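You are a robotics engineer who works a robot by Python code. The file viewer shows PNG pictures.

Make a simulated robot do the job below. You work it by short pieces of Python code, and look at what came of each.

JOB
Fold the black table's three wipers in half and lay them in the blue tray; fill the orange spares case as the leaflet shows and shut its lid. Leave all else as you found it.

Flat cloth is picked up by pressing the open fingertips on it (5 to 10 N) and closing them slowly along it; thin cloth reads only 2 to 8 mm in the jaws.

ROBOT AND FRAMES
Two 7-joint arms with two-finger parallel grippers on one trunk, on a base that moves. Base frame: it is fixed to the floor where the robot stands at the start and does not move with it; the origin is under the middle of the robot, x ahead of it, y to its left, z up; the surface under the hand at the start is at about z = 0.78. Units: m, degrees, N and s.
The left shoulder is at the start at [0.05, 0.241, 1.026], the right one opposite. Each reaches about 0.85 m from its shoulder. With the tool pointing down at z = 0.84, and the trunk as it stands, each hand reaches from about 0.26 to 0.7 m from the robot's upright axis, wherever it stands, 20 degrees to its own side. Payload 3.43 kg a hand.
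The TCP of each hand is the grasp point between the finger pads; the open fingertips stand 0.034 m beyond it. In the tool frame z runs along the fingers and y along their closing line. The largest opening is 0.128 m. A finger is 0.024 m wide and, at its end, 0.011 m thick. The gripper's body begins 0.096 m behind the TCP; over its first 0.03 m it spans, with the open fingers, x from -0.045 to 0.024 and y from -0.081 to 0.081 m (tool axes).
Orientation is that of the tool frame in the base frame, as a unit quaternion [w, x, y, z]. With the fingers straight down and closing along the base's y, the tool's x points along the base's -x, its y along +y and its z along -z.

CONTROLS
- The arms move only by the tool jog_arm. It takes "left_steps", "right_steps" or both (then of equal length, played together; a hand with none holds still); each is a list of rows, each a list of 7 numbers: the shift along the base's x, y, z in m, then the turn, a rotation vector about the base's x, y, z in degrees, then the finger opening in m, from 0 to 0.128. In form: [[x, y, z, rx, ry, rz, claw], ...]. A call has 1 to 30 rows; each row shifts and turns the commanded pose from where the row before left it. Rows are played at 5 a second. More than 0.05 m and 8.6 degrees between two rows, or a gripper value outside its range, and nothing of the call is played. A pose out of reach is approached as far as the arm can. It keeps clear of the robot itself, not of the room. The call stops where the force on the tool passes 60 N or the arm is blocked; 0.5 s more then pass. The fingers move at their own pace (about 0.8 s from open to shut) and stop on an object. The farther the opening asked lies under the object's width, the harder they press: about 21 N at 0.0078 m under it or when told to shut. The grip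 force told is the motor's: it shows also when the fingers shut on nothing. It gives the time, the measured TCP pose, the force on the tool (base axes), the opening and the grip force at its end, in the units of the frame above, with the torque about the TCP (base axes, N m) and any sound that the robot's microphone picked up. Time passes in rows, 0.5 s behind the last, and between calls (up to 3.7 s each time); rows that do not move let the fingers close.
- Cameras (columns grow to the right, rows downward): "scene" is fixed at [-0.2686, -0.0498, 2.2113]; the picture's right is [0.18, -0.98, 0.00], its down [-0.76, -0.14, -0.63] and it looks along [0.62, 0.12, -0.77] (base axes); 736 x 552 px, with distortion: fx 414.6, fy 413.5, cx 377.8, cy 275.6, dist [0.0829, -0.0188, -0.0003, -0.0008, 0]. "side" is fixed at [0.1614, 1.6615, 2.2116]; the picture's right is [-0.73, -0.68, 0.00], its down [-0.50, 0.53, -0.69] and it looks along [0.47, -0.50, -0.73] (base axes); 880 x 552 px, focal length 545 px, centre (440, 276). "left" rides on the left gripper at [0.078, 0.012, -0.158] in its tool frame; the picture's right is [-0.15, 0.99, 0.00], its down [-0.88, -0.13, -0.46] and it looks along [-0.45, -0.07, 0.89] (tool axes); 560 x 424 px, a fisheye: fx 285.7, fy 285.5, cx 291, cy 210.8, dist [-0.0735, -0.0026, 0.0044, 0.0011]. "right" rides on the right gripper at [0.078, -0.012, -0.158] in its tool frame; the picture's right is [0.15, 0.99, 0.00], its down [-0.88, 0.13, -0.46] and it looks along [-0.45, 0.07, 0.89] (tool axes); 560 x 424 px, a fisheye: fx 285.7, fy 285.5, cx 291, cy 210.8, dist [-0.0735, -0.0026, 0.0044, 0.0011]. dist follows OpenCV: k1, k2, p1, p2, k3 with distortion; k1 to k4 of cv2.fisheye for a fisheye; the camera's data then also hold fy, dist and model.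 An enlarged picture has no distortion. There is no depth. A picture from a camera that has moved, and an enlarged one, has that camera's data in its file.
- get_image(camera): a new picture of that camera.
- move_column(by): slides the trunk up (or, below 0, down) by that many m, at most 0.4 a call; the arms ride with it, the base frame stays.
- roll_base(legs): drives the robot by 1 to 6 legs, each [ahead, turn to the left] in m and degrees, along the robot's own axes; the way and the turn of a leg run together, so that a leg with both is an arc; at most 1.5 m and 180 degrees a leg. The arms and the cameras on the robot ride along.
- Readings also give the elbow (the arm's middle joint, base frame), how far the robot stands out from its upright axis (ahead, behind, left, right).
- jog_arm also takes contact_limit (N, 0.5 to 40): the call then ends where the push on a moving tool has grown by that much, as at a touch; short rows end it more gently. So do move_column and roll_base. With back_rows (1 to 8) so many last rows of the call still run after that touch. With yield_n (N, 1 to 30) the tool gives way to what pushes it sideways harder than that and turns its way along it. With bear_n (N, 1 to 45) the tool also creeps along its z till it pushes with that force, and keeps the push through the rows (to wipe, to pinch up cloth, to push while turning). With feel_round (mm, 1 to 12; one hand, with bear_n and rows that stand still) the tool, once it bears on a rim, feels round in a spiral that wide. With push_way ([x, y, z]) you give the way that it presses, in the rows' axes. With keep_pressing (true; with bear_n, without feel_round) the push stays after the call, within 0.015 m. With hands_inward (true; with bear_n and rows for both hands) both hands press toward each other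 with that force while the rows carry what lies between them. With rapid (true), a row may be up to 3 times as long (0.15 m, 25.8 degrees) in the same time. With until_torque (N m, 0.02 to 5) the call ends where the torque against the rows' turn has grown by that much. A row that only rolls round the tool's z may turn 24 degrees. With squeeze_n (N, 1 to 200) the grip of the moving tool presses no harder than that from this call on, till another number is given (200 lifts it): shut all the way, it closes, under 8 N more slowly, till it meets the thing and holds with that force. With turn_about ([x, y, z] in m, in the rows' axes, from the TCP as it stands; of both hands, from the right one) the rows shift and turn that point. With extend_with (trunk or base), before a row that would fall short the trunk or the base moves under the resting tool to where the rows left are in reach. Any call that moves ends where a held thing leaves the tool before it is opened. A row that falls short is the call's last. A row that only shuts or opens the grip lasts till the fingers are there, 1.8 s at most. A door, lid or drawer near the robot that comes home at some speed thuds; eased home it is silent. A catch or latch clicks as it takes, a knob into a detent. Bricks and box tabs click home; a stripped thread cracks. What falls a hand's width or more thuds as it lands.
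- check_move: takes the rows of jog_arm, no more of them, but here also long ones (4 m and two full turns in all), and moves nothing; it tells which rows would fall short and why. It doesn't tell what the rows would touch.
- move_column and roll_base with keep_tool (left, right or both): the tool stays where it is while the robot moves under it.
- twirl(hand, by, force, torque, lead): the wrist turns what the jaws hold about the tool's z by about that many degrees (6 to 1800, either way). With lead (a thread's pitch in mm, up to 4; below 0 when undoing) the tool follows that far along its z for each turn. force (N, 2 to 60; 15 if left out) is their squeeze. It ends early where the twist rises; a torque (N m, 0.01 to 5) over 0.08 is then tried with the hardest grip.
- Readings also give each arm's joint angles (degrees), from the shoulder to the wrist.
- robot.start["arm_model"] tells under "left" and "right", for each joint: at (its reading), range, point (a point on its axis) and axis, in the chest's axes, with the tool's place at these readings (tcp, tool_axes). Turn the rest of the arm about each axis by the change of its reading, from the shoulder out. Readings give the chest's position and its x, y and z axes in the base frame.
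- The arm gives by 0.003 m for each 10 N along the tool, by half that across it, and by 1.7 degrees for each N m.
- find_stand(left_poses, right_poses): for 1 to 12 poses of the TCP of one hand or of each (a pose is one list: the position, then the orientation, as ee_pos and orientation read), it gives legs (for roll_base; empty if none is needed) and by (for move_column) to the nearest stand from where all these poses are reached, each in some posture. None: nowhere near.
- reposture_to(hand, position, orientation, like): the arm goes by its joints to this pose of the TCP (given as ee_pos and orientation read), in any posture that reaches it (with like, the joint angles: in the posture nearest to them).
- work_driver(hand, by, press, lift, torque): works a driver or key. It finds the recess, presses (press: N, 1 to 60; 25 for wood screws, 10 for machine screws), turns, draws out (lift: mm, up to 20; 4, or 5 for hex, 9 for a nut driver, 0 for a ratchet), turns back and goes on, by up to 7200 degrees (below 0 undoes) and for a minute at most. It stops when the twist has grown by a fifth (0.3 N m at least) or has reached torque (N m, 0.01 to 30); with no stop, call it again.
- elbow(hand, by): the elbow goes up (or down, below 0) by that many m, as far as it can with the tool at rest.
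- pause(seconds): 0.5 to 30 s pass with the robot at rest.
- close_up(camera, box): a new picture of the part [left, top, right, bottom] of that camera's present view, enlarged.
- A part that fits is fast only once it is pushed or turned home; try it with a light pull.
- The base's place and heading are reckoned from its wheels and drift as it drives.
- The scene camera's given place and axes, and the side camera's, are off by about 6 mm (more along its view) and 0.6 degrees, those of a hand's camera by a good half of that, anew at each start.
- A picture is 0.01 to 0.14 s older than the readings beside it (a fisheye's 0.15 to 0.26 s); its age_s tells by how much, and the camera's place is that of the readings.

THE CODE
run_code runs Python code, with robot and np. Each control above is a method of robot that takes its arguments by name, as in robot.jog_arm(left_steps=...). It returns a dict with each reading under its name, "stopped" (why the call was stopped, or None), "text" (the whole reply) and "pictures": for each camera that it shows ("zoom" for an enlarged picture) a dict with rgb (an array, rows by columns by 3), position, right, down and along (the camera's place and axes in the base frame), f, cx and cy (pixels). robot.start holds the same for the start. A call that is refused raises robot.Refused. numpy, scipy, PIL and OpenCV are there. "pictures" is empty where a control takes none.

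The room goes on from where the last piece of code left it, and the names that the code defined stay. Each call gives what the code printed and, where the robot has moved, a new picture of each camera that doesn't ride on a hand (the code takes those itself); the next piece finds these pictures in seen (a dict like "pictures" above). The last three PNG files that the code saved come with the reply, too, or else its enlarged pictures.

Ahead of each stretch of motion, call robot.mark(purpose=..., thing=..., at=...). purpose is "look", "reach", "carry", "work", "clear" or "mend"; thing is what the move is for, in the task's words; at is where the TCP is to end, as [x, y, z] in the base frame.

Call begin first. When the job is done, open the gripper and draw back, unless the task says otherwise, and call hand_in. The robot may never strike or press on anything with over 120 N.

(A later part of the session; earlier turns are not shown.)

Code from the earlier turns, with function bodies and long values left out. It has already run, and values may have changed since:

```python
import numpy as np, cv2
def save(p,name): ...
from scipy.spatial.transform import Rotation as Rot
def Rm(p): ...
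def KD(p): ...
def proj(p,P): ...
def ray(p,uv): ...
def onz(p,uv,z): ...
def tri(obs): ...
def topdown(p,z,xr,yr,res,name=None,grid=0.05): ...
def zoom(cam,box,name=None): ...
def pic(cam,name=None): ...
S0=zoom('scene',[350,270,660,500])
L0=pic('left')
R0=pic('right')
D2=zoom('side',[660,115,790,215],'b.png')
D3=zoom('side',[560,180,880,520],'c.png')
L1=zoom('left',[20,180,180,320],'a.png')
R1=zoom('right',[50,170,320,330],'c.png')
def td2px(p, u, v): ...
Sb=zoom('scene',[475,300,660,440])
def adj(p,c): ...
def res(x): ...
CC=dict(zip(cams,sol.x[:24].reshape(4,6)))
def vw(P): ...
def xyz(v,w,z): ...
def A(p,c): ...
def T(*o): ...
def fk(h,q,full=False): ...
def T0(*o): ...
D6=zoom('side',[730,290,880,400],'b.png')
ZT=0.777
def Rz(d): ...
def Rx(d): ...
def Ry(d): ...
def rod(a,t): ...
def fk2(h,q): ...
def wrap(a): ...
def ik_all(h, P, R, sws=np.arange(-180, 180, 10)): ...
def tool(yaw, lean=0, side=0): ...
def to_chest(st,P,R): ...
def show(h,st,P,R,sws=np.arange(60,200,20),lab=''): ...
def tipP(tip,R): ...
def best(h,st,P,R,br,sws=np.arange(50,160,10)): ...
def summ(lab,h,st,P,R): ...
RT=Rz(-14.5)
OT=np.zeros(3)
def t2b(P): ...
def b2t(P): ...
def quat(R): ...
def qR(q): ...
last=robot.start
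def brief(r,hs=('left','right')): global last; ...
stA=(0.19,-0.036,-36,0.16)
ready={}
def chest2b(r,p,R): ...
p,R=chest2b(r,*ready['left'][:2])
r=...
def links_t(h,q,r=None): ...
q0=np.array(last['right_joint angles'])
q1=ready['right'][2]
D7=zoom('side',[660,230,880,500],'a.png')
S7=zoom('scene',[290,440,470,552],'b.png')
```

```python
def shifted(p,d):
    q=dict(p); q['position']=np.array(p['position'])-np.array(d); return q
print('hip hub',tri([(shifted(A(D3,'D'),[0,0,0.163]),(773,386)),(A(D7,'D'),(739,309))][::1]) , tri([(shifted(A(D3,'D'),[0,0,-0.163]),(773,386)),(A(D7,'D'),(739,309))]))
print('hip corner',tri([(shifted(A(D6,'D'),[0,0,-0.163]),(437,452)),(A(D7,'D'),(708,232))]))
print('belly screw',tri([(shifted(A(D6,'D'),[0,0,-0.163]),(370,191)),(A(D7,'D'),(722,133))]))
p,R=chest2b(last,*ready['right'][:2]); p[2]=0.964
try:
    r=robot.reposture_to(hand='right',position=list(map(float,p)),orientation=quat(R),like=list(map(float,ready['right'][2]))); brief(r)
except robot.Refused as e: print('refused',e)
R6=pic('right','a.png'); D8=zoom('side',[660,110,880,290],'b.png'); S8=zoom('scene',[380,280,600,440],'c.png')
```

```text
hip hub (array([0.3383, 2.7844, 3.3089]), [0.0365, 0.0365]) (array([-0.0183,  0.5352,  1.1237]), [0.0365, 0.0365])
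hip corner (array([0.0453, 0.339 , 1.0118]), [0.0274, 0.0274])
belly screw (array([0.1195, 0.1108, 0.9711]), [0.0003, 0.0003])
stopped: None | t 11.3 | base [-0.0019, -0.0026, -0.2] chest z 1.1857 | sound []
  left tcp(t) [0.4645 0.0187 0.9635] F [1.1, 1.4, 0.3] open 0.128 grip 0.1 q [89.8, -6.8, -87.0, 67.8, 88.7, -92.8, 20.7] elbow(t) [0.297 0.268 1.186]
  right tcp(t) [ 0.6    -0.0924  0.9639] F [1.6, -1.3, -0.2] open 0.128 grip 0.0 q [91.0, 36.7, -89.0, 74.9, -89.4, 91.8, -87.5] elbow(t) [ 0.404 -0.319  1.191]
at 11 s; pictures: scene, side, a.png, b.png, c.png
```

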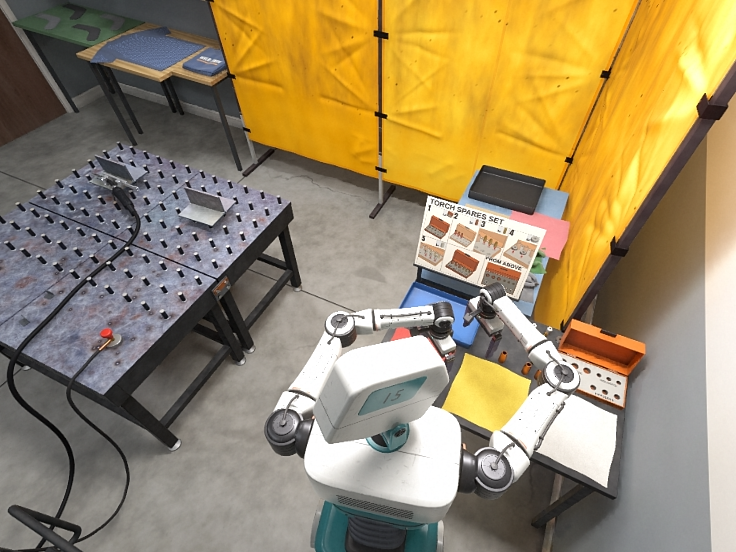

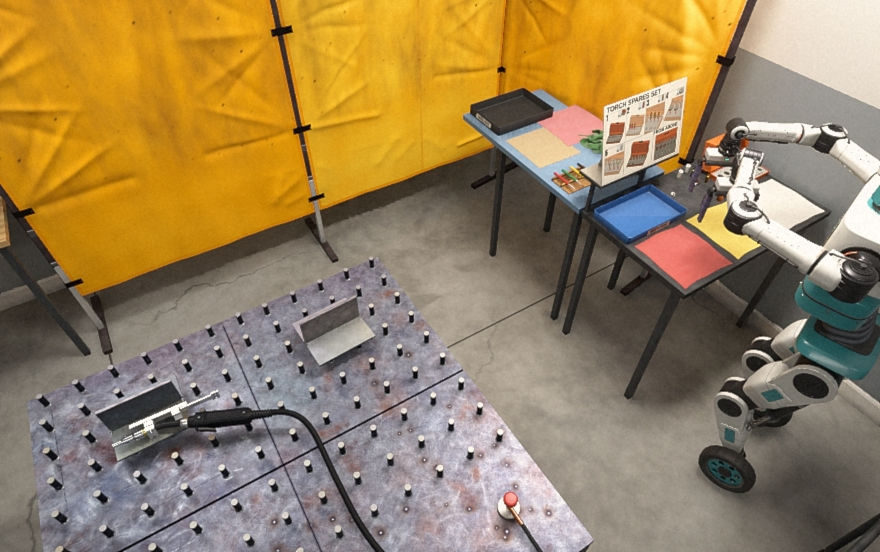

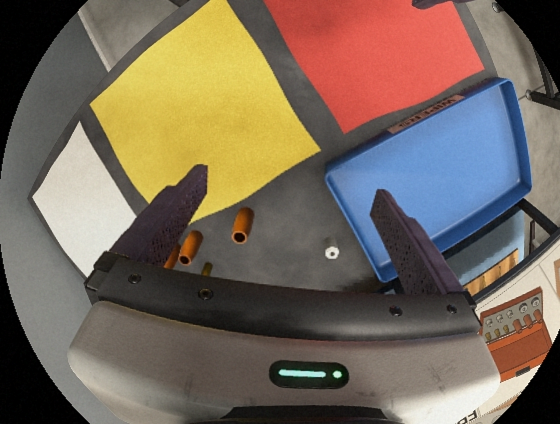

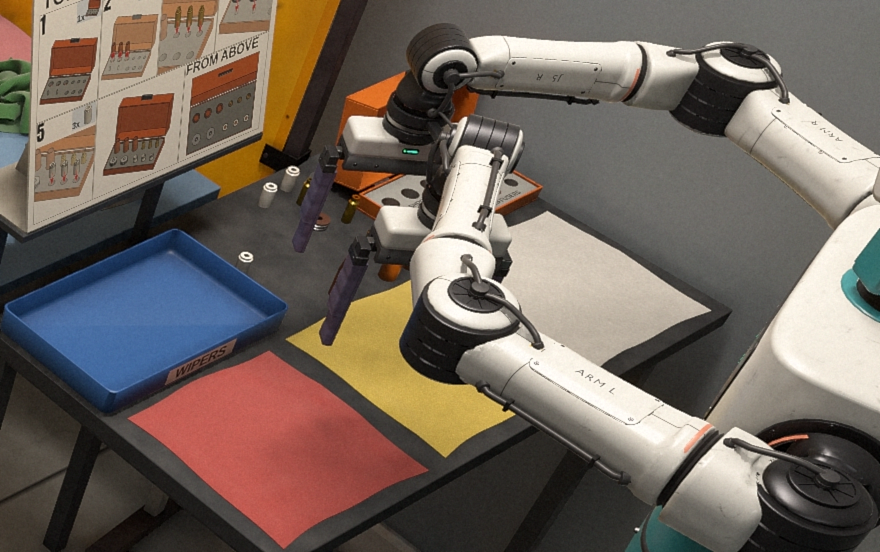

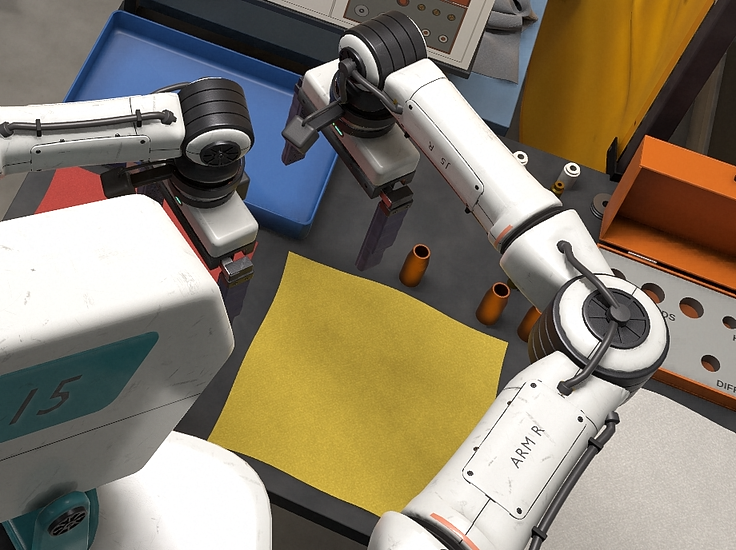

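```python
def ony(p,uv,y):
    d=ray(p,uv); o=np.array(p['position']); t=(y-o[1])/d[:,1]; return o+d*t[:,None]
for y in (0.15,0.17,0.19,0.21):
    print(y,'hub now',ony(A(D7,'D'),[(739,309)],y),'before',ony(A(D3,'D'),[(773,386)],y),'corner',ony(A(D7,'D'),[(708,232),(835,303)],y).ravel(),'knee',ony(A(D7,'D'),[(574,358)],y))
for z in (0.7,0.75,0.8,0.85): print(z,onz(A(S7,'S'),[(88,500),(625,480),(106,500),(602,450)],z).ravel())
L6=zoom('left',[10,0,210,130],'a.png')
```

```text
0.15 hub now [[-0.041   0.15    0.7111]] before [[-0.117   0.15    0.5707]] corner [ 0.0569  0.15    0.8218 -0.1247  0.15    0.8182] knee [[0.0988 0.15   0.3942]]
0.17 hub now [[-0.0383  0.17    0.731 ]] before [[-0.1133  0.17    0.5925]] corner [ 0.0582  0.17    0.8402 -0.1209  0.17    0.8367] knee [[0.0996 0.17   0.4183]]
0.19 hub now [[-0.0357  0.19    0.751 ]] before [[-0.1097  0.19    0.6143]] corner [ 0.0596  0.19    0.8587 -0.1171  0.19    0.8553] knee [[0.1004 0.19   0.4424]]
0.21 hub now [[-0.033   0.21    0.7709]] before [[-0.106   0.21    0.6361]] corner [ 0.0609  0.21    0.8772 -0.1133  0.21    0.8738] knee [[0.1012 0.21   0.4666]]
0.7 [-0.0917  0.1974  0.7    -0.0021 -0.1963  0.7    -0.0892  0.1842  0.7     0.0143 -0.1773  0.7   ]
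0.75 [-0.0975  0.1892  0.75   -0.0109 -0.1915  0.75   -0.0951  0.1764  0.75    0.0049 -0.1731  0.75  ]
0.8 [-0.1034  0.1809  0.8    -0.0197 -0.1866  0.8    -0.101   0.1685  0.8    -0.0044 -0.1689  0.8   ]
0.85 [-0.1092  0.1726  0.85   -0.0285 -0.1818  0.85   -0.1069  0.1607  0.85   -0.0137 -0.1647  0.85  ]
at 11 s; pictures: a.png
```

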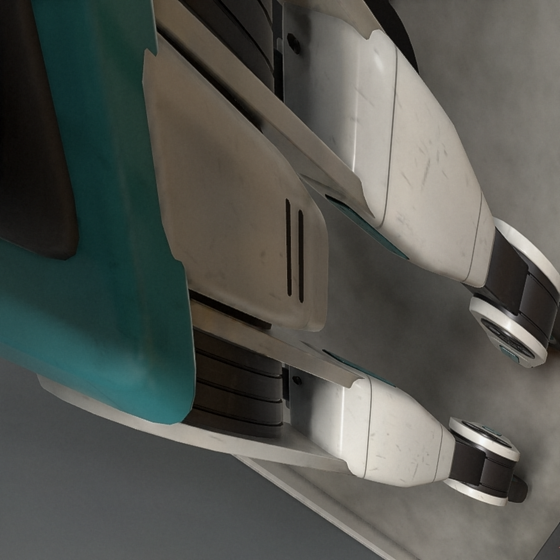

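```python
r=robot.roll_base(legs=[[0.184,-47.3]]); brief(r); print(r['stands out'])
L7=pic('left','a.png'); R7=pic('right','b.png'); S9=zoom('scene',[440,290,680,500],'c.png')
```

```text
stopped: None | t 14.3 | base [0.1597, -0.0705, -47.3] chest z 1.1858 | sound []
  left tcp(t) [ 0.5038 -0.3545  0.9636] F [-0.5, 1.0, 0.7] open 0.128 grip 0.1 q [89.8, -6.6, -87.0, 68.0, 88.6, -92.8, 20.8] elbow(t) [ 0.573 -0.063  1.186]
  right tcp(t) [ 0.5135 -0.5299  0.9635] F [-0.8, -1.4, 1.4] open 0.128 grip 0.0 q [90.9, 36.9, -88.9, 75.1, -89.4, 91.7, -87.6] elbow(t) [ 0.213 -0.541  1.19 ]
[0.63, 0.28, 0.3, 0.47]
at 14 s; pictures: scene, side, a.png, b.png, c.png
```

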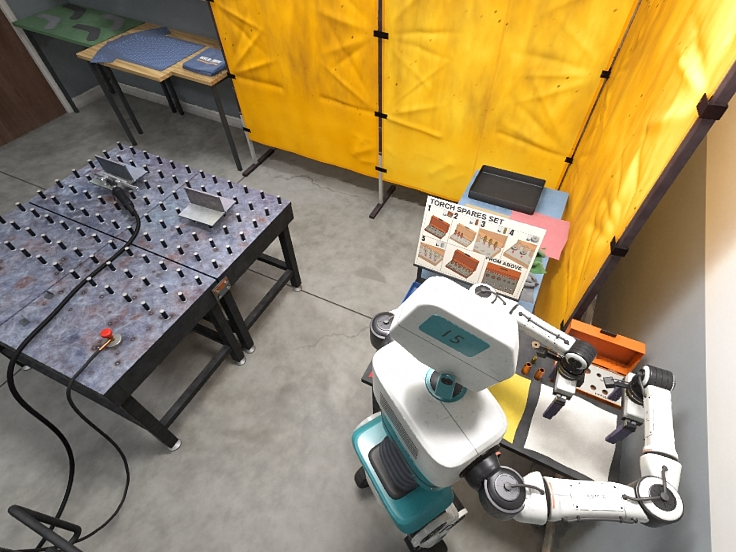

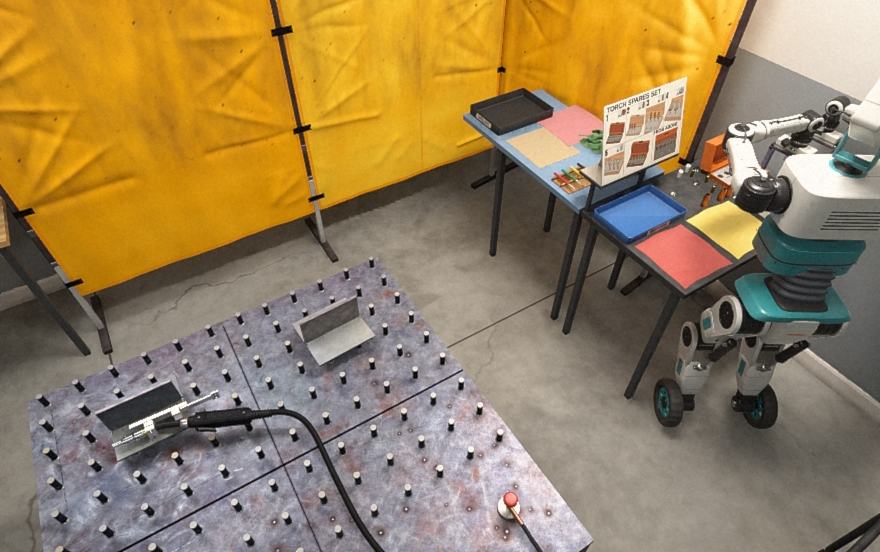

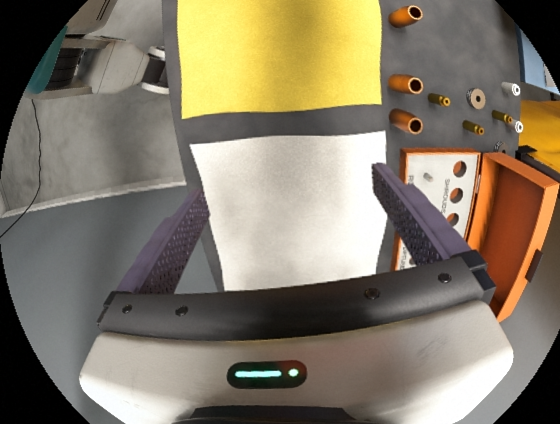

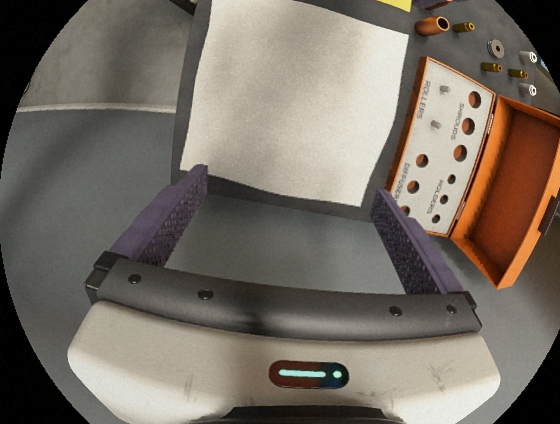

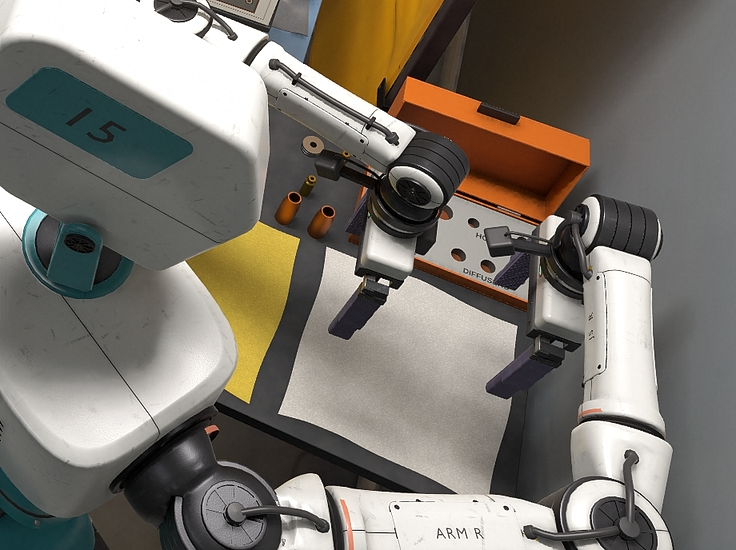

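```python
# mount corrections in camera axes
HC={'L':np.r_[Rm(L0)@CC['L'][:3],Rm(L0)@CC['L'][3:]],'R':np.r_[Rm(R0)@CC['R'][:3],Rm(R0)@CC['R'][3:]]}
def H(p,c,hc=None):
    hc=HC[c] if hc is None else hc
    R=Rm(p); return adj(p,np.r_[R.T@hc[:3],R.T@hc[3:]])
def inT(p):
    q=dict(p); q['position']=b2t(p['position'])
    for k in ('right','down','along'): q[k]=np.array(p[k])@RT
    return q
RT0=Rz(-14.5)
def fixT(p,c):
    q=dict(A(p,c)); 
    for k in ('position','right','down','along'): q[k]=np.array(q[k])@RT0
    return q
topdown(inT(H(L7,'L')),0.778,(0.33,0.9),(-0.68,-0.1),0.0007,'a.png')
topdown(inT(H(R7,'R')),0.778,(0.33,0.9),(-0.68,-0.1),0.0007,'b.png')
def cloth_mask(im,col):
    f=im.astype(float); r,g,b=f[...,0],f[...,1],f[...,2]
    if col=='white': m=(r>135)&(g>130)&(b>120)&(abs(r-b)<45)
    if col=='yellow': m=(r>120)&(g>110)&(b<0.72*g)&(g>0.72*r)
    if col=='red': m=(r>120)&(g<0.6*r)&(b<0.6*r)&(abs(g-b)<30)
    return m
def edges(p,col,wc,ws,z=0.778):
    res_=0.001; im=topdown(p,z,(0.33,0.67),(wc-0.15,wc+0.15),res_); m=cloth_mask(im,col)
    n,lab=cv2.connectedComponents(m.astype(np.uint8)); k=np.argmax(np.bincount(lab.ravel())[1:])+1; m=lab==k
    for w in ws:
        j=int(round((wc+0.15-w)/res_)); ii=np.where(m[:,j])[0]
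        if len(ii): a,b=0.67-(ii[-1]+.5)*res_,0.67-(ii[0]-.5)*res_; print(' w %.3f near %.4f far %.4f mid %.4f len %.3f'%(w,a,b,(a+b)/2,b-a))
    for v in (0.42,0.5,0.58):
        i=int(round((0.67-v)/res_)); jj=np.where(m[i])[0]
        if len(jj): a,b=wc+0.15-(jj[-1]+.5)*res_,wc+0.15-(jj[0]-.5)*res_; print(' v %.3f right %.4f left %.4f mid %.4f'%(v,a,b,(a+b)/2))
edges(inT(H(L7,'L')),'white',-0.47,[-0.36,-0.385,-0.42]); edges(inT(H(R7,'R')),'white',-0.47,[-0.385,-0.42,-0.47,-0.52,-0.555,-0.58])
RZ7=zoom('right',[380,20,540,240],'c.png'); LZ7=zoom('left',[380,0,540,220])
```

```text
w -0.360 near 0.3765 far 0.6275 mid 0.5020 len 0.251
 w -0.385 near 0.3805 far 0.6285 mid 0.5045 len 0.248
 w -0.420 near 0.3805 far 0.6095 mid 0.4950 len 0.229
 v 0.420 right -0.5945 left -0.3475 mid -0.4710
 v 0.500 right -0.5895 left -0.3495 mid -0.4695
 v 0.580 right -0.5845 left -0.3535 mid -0.4690
 w -0.385 near 0.3815 far 0.6295 mid 0.5055 len 0.248
 w -0.420 near 0.3815 far 0.6305 mid 0.5060 len 0.249
 w -0.470 near 0.3795 far 0.6345 mid 0.5070 len 0.255
 w -0.520 near 0.3795 far 0.6285 mid 0.5040 len 0.249
 w -0.555 near 0.3765 far 0.6245 mid 0.5005 len 0.248
 w -0.580 near 0.3725 far 0.6235 mid 0.4980 len 0.251
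 v 0.420 right -0.5905 left -0.3535 mid -0.4720
 v 0.500 right -0.6005 left -0.3465 mid -0.4735
 v 0.580 right -0.5975 left -0.3515 mid -0.4745
at 14 s; pictures: a.png, b.png, c.png
```

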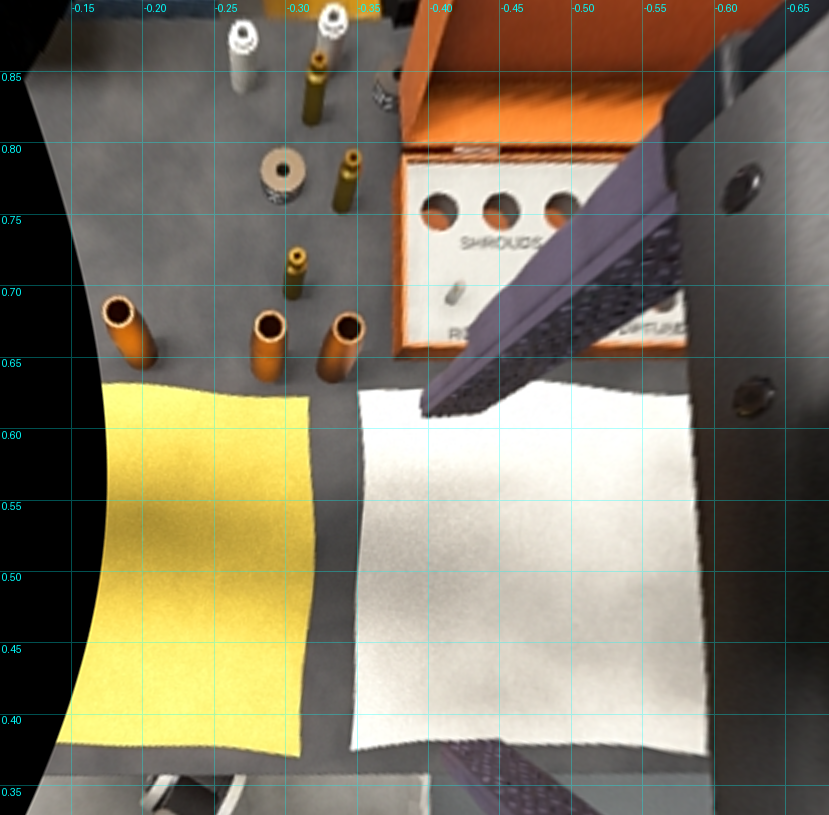

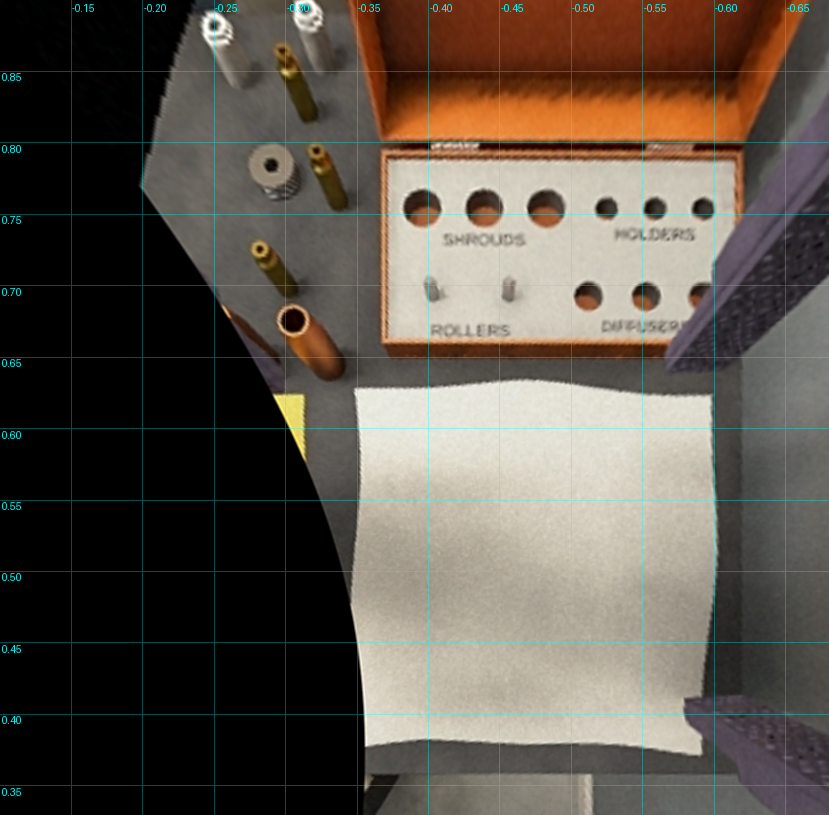

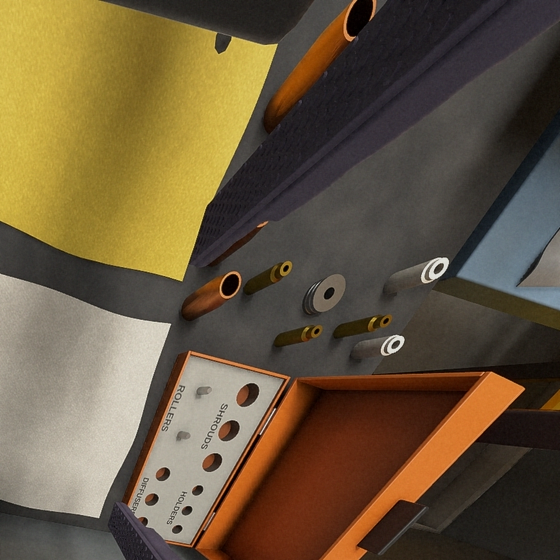

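```python
from scipy.spatial.transform import Slerp
from scipy.interpolate import PchipInterpolator
def cur(h,r=None):
    r=r or last; return b2t(r[h+'_ee_pos']),RT.T@qR(r[h+'_orientation']),r[h+'_opening']
def ang(Ra,Rb): return np.degrees(Rot.from_matrix(Rb@Ra.T).magnitude())
def plan(ways,step=0.035,astep=7.0,nmin=1,ease=True):
    # ways: {hand:[(P,R,open),...]} (same count each), table frame; returns {hand:[(P,R,open) per row]}
    hs=list(ways); K=len(ways[hs[0]]); full={h:[cur(h)]+list(ways[h]) for h in hs}
    cost=np.array([max(max(np.linalg.norm(np.array(full[h][k+1][0])-full[h][k][0])/step, ang(full[h][k][1],full[h][k+1][1])/astep) for h in hs) for k in range(K)])
    cost=np.maximum(cost,0.3); s=np.r_[0,np.cumsum(cost)]
    n=max(nmin,int(np.ceil(s[-1]))+(2 if ease and s[-1]>2 else 0))
    while True:
        wts=np.ones(n)
        if ease and n>=5: wts[0]=0.5; wts[-2]=0.7; wts[-1]=0.3
        u=np.cumsum(wts)/wts.sum()*s[-1]; u[-1]=s[-1]; out={}; ok=True
        for h in hs:
            Ps=PchipInterpolator(s,np.array([w[0] for w in full[h]],float))(u)
            Rs=Slerp(s,Rot.from_matrix([w[1] for w in full[h]]))(np.clip(u,0,s[-1])).as_matrix()
            os_=np.interp(u,s,[w[2] for w in full[h]]); out[h]=list(zip(Ps,Rs,os_))
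            seq=[full[h][0]]+out[h]
            for a,b in zip(seq[:-1],seq[1:]):
                if np.linalg.norm(b[0]-a[0])>0.048 or ang(a[1],b[1])>8.3: ok=False
        if ok: return out
        n+=1
def rows_of(h,seq,start=None):
    P,R,_=start or cur(h); rows=[]
    for p,r,o in seq:
        rows.append([*map(float,RT@(np.array(p)-P)),*map(float,RT@np.degrees(Rot.from_matrix(r@R.T).as_rotvec())),float(np.clip(o,0,0.128))]); P,R=np.array(p),r
    return rows
def chk(pl):
    return robot.check_move(**{h+'_steps':rows_of(h,s) for h,s in pl.items()})['text']
def run(pl,hs=None,**kw):
    r=robot.jog_arm(**{h+'_steps':rows_of(h,s) for h,s in pl.items()},**kw); brief(r,hs or list(pl)); return r
Rc=tool(-90)
def pinch(g=0.05,force=7,still=7,n=8):
    rows=[[0,0,0,0,0,0,g]]*still+[[0,0,0,0,0,0,float(g*(1-(i+1)/n))] for i in range(n)]+[[0,0,0,0,0,0,0]]*3
    r=robot.jog_arm(left_steps=rows,right_steps=rows,bear_n=force); brief(r); return r
tl=np.array([0.504,-0.3875,ZT+0.034+0.005]); tr=np.array([0.5005,-0.5575,ZT+0.034+0.005])
g=0.05
pl=plan({'left':[(tl+[0,0,0.03],Rc,g),(tl,Rc,g)],'right':[(tr+[0,0,0.03],Rc,g),(tr,Rc,g)]},step=0.03)
print(len(pl['left']),chk(pl))
robot.mark(purpose='reach',thing='white wiper',at=list(map(float,t2b(tr))))
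r=run(pl)
L8=pic('left','a.png'); R8=pic('right','b.png')
```

```text
8 every row is in reach
stopped: None | t 16.3 | base [0.1598, -0.0706, -47.3] chest z 1.1857 | sound []
  left tcp(t) [ 0.5043 -0.3877  0.8159] F [1.1, 0.4, 1.5] open 0.0498 grip 0.2 q [75.7, -16.8, -96.4, 46.7, 81.4, -79.2, 7.5] elbow(t) [ 0.524 -0.095  1.111]
  right tcp(t) [ 0.5004 -0.557   0.8161] F [1.2, -2.0, -0.3] open 0.05 grip 0.0 q [76.9, 36.4, -92.8, 68.0, -96.3, 76.2, -90.2] elbow(t) [ 0.21  -0.536  1.125]
at 16 s; pictures: scene, side, a.png, b.png
```

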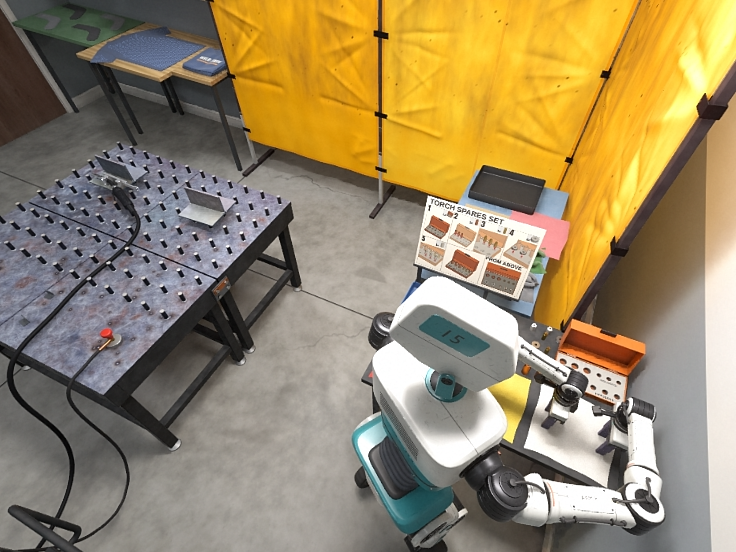

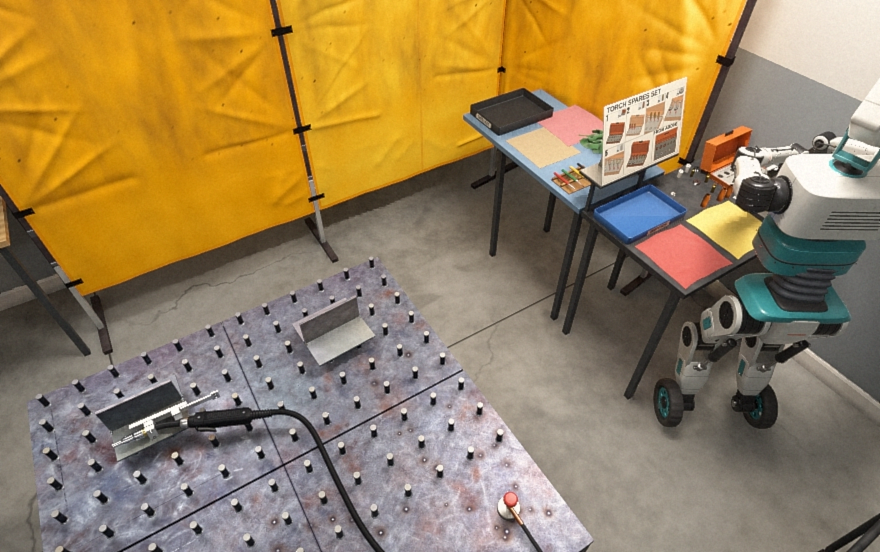

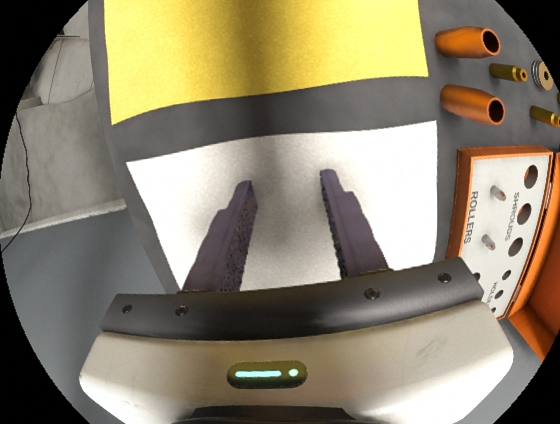

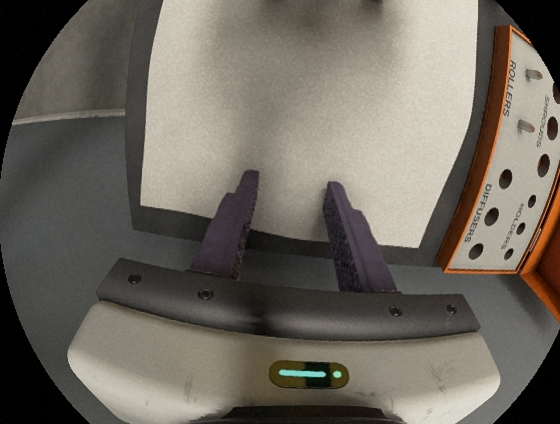

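```python
LZ8=zoom('left',[420,10,560,200]); RZ8=zoom('right',[430,20,560,280]); LF8=zoom('left',[215,130,365,280]); RF8=zoom('right',[215,130,365,280]); r8=last
robot.mark(purpose='work',thing='white wiper',at=list(map(float,t2b(tr-[0,0,0.005]))))
r=pinch(); print(r['text'])
pic('left','a.png'); pic('right','b.png'); zoom('scene',[500,370,660,490],'c.png')
```

```text
stopped: None | t 23.5 | base [0.1598, -0.0706, -47.3] chest z 1.1857 | sound []
  left tcp(t) [ 0.5037 -0.388   0.8156] F [1.4, 2.2, 8.0] open 0.0022 grip 21.4 q [75.4, -16.9, -96.1, 46.5, 80.9, -79.2, 7.7] elbow(t) [ 0.523 -0.095  1.11 ]
  right tcp(t) [ 0.5005 -0.557   0.8157] F [-0.4, -0.6, 6.0] open 0.0022 grip 21.2 q [76.7, 36.3, -92.7, 67.8, -96.4, 76.1, -90.0] elbow(t) [ 0.21  -0.536  1.125]
clock: 23.5
left_ee_pos: [0.3905, -0.5018, 0.8156]
left_orientation: [0.001, 0.791, 0.612, 0.001]
left_force: [1.4, 2.2, 8.0]
left_mean force: [1.15, 1.5, 6.72]
left_torque: [-0.1, -0.05, -0.25]
left_opening: 0.0022
left_finger_force: 21.4
left_joint angles: [75.4, -16.9, -96.1, 46.5, 80.9, -79.2, 7.7]
left_elbow: [0.483, -0.223, 1.11]
right_ee_pos: [0.3451, -0.6646, 0.8157]
right_orientation: [0.003, 0.791, 0.612, -0.002]
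right_force: [-0.4, -0.6, 6.0]
right_mean force: [0.04, -0.66, 6.94]
right_torque: [0.14, 0.2, -0.3]
right_opening: 0.0022
right_finger_force: 21.2
right_joint angles: [76.7, 36.3, -92.7, 67.8, -96.4, 76.1, -90.0]
right_elbow: [0.069, -0.571, 1.125]
left joints allow a turn about the tool's z of: [180.0, -160.0]
right joints allow a turn about the tool's z of: [260.0, -80.0]
trunk travel left (down, up): [-0.357, 0.044]
robot x, y, heading: [0.1598, -0.0706, -47.3]
stands out: [0.63, 0.28, 0.3, 0.47]
chest position: [0.1611, -0.0689, 1.1857]
chest axes: [[0.6803, -0.7329, 0.0011], [0.7329, 0.6803, -0.0004], [-0.0005, 0.0011, 1.0]]
at 24 s; pictures: scene, side, a.png, b.png, c.png
```

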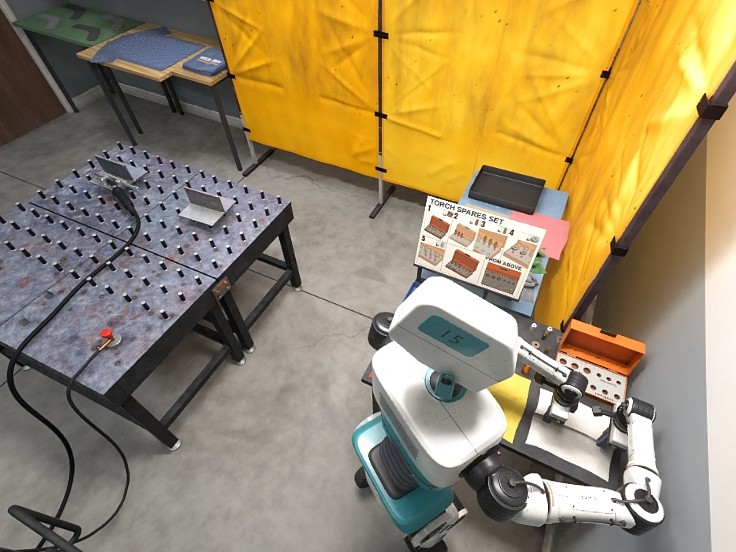

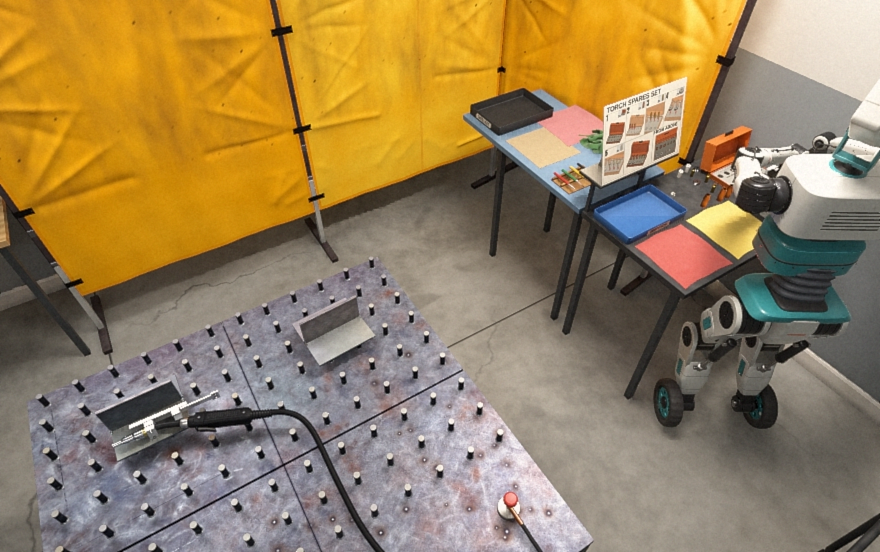

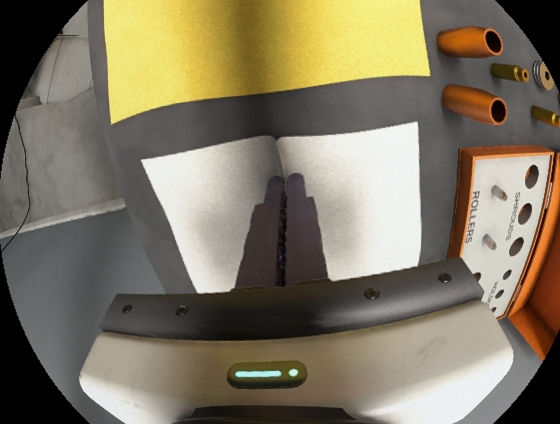

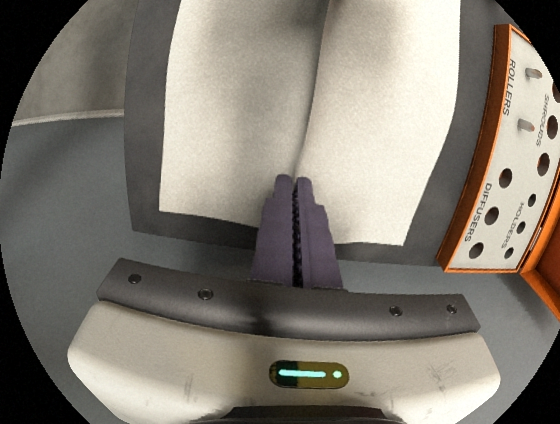

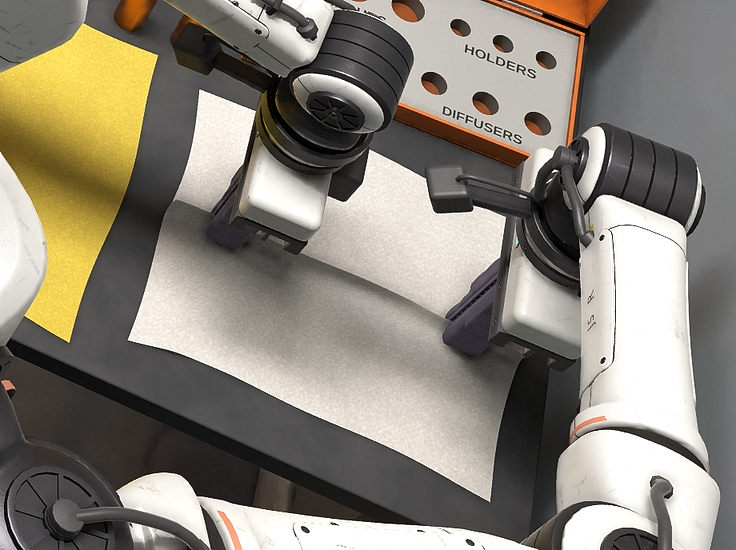

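```python
ZT=0.780
HS=0.085
def two(c,yaw=0,lean=0,o=0,hs=None):
    hs=hs or HS
    R=Rz(yaw)@tool(-90,lean); d=Rz(yaw)@np.array([0,hs,0]); c=np.array(c,float)
    return {'left':(tipP(c+d,R),R,o),'right':(tipP(c-d,R),R,o)}
def ways2(L): return {h:[w[h] for w in L] for h in ('left','right')}
c0=np.array([0.502,-0.4725,0.782])
W_=[two(c0+[0,0,0.05]),two(c0+[0,0.003,0.11]),two([0.50,-0.445,0.945],-10,4),two([0.495,-0.405,0.968],-22,8),two([0.49,-0.37,0.975],-33,12)]
pl=plan(ways2(W_),step=0.022,astep=5); print(len(pl['left']),chk(pl))
stN=(0.172,-0.028,-32.6,0.16)
for w in W_:
    for h in w: summ('',h,stN,w[h][0],w[h][1])
```

```text
15 every row is in reach
 left sw 50 150 best 100 [ 78. -15. -88.  52.  77. -87.  10.] m 8 elbow w min -0.11
 right sw 50 150 best 80 [  87.   37. -102.   71.  -87.   77.  -89.] m 38 elbow w min -0.542
 left sw 50 150 best 90 [ 88. -13. -92.  57.  89. -88.  12.] m 10 elbow w min -0.101
 right sw 50 130 best 80 [  95.   38. -103.   73.  -84.   82.  -88.] m 33 elbow w min -0.545
 left sw 50 130 best 90 [ 93.  -7. -88.  68.  88. -93.   7.] m 16 elbow w min -0.082
 right sw 50 120 best 80 [ 103.   45. -104.   88.  -82.   82.  -71.] m 33 elbow w min -0.557
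 left sw 50 120 best 80 [101.   1. -94.  82.  93. -88.   2.] m 24 elbow w min -0.048
 right sw 50 120 best 80 [ 109.   49. -105.  104.  -84.   80.  -47.] m 35 elbow w min -0.562
 left sw 50 120 best 70 [ 109.    7. -102.   94.   97.  -79.   -5.] m 30 elbow w min -0.018
 right sw 50 110 best 70 [ 122.   47. -118.  117.  -83.   72.  -24.] m 27 elbow w min -0.563
at 24 s; pictures: scene, side
```

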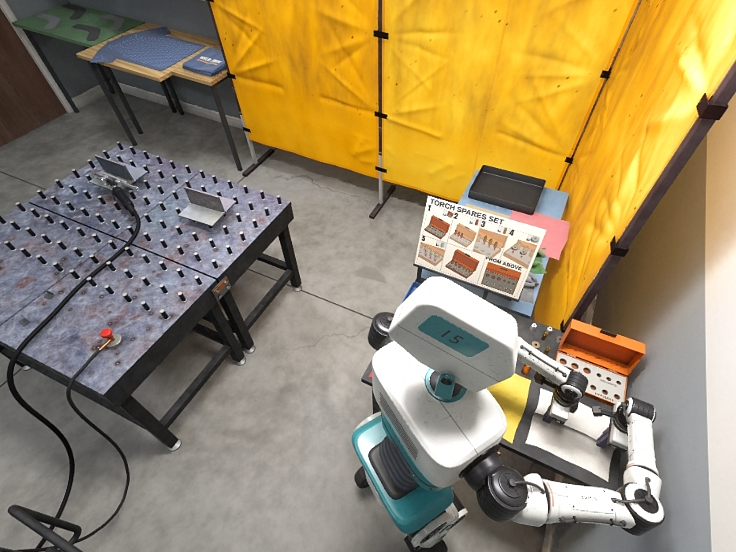

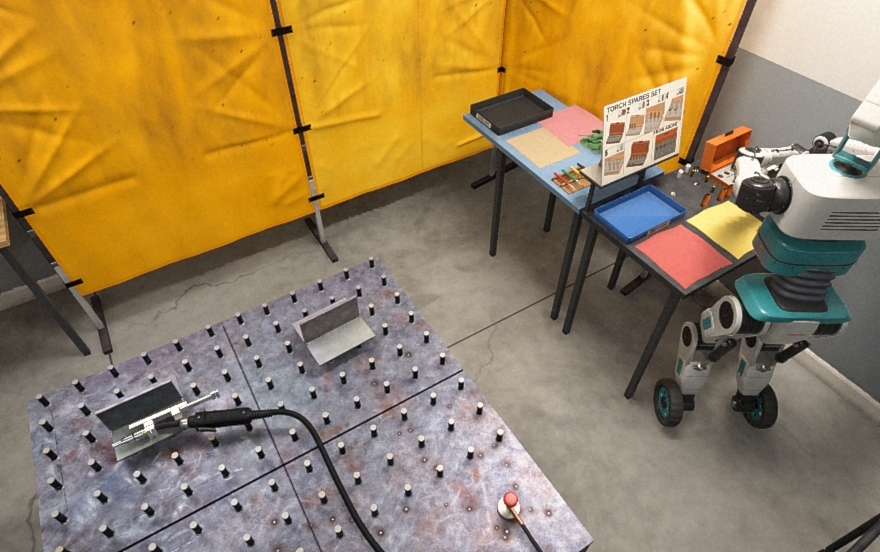

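```python
W_=[two(c0+[0,0,0.05]),two(c0+[0,0.003,0.11]),two([0.512,-0.462,0.945],0,3),two([0.53,-0.44,0.975],0,8)]
pl=plan(ways2(W_),step=0.022,astep=5); print(len(pl['left']),chk(pl))
summ('','right',stN,*W_[-1]['right'][:2])
robot.mark(purpose='work',thing='white wiper',at=list(map(float,t2b(W_[-1]['right'][0]))))
r=run(pl)
pic('left','a.png'); pic('right','b.png'); zoom('scene',[500,350,680,490],'c.png')
```

```text
12 every row is in reach
 right sw 50 130 best 80 [ 105.   39. -103.   81.  -79.   80.  -83.] m 35 elbow w min -0.547
stopped: None | t 26.4 | base [0.1598, -0.0706, -47.3] chest z 1.1838 | sound []
  left tcp(t) [ 0.5258 -0.3552  1.0053] F [0.7, -1.3, -0.8] open 0.0022 grip 20.6 q [95.3, -7.4, -86.3, 68.1, 86.2, -97.1, 18.1] elbow(t) [ 0.57  -0.065  1.213]
  right tcp(t) [ 0.5252 -0.5258  1.0052] F [0.5, -0.5, 2.1] open 0.0022 grip 21.1 q [92.7, 40.0, -84.1, 80.0, -89.7, 90.3, -82.5] elbow(t) [ 0.197 -0.547  1.198]
at 27 s; pictures: scene, side, a.png, b.png, c.png
```

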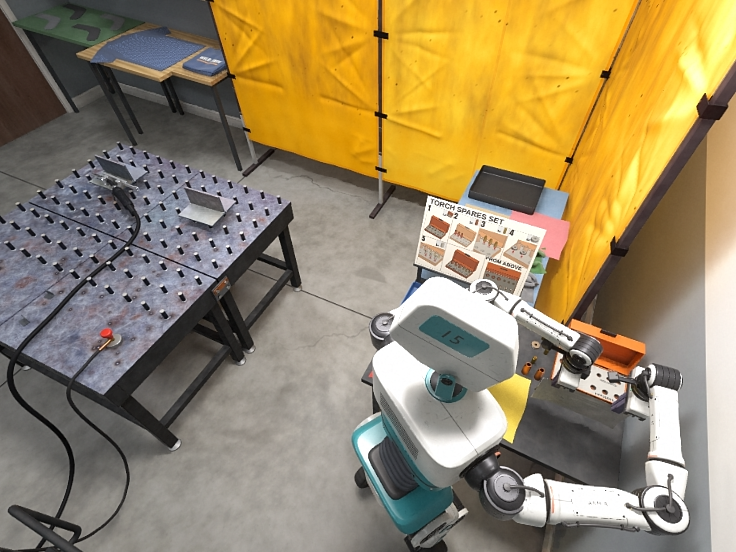

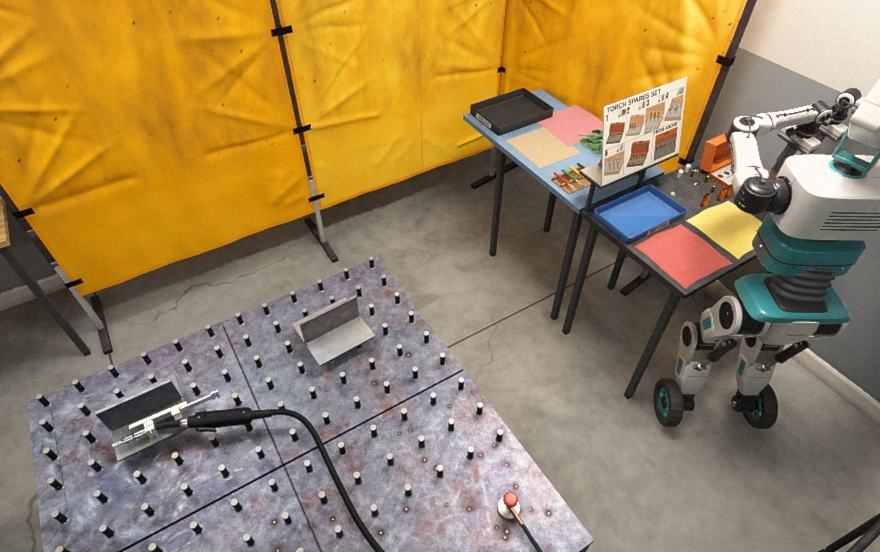

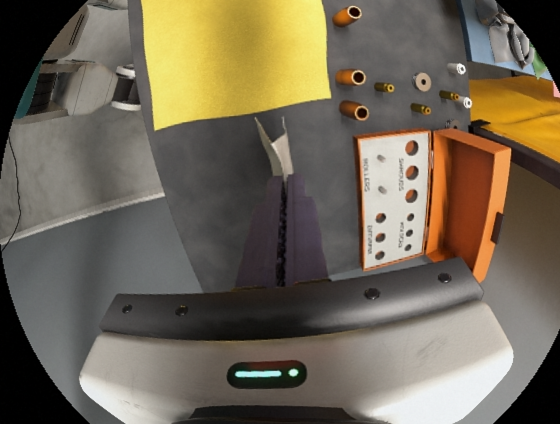

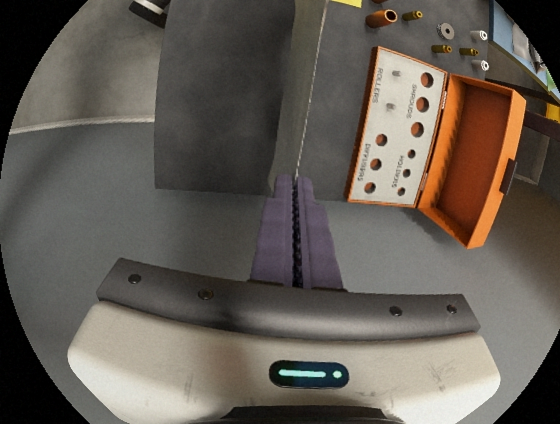

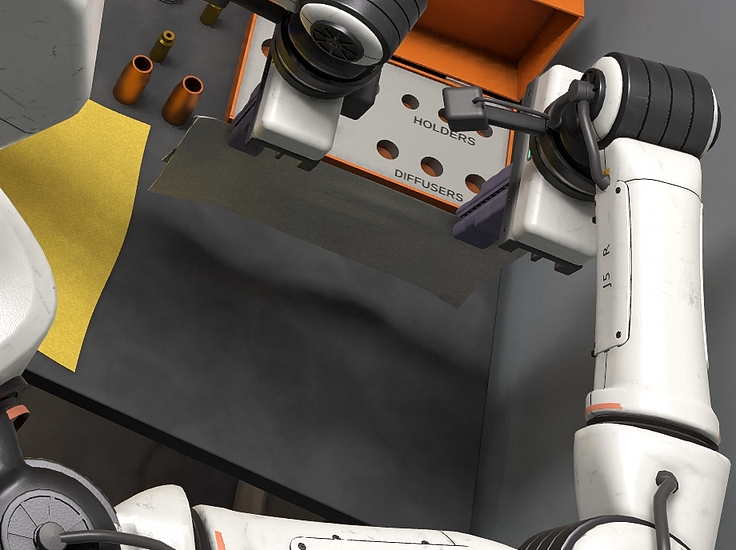

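```python
LZ9=zoom('left',[330,0,490,160],'a.png'); LC9=zoom('left',[340,110,520,290]); RC9=zoom('right',[340,40,530,250]); RZ9=zoom('right',[360,0,500,100],'b.png')
LH9=zoom('left',[230,90,330,190])
print('hanging corners',T(('S',zoom('scene',[500,350,680,490]),(147,190)),('S',S0,(0,0)))[0]*0)
robot.mark(purpose='carry',thing='white wiper',at=list(map(float,t2b((0.70,-0.002,0.82)))))
r=robot.roll_base(legs=[[0,33]]); brief(r)
L10=pic('left'); R10=pic('right'); D10=zoom('side',[580,110,800,290],'c.png')
```

```text
hanging corners [-0. -0.  0.]
stopped: None | t 29.2 | base [0.163, -0.0719, -14.0] chest z 1.1838 | sound []
  left tcp(t) [ 0.6468 -0.1118  1.005 ] F [0.7, 0.1, -0.1] open 0.0022 grip 22.0 q [95.2, -7.4, -86.3, 68.3, 86.1, -97.1, 18.1] elbow(t) [0.527 0.156 1.213]
  right tcp(t) [ 0.7391 -0.2555  1.0047] F [0.5, 0.6, -0.8] open 0.0022 grip 21.3 q [92.6, 40.4, -84.1, 80.8, -90.0, 89.9, -82.2] elbow(t) [ 0.474 -0.453  1.197]
at 29 s; pictures: scene, side, a.png, b.png, c.png
```

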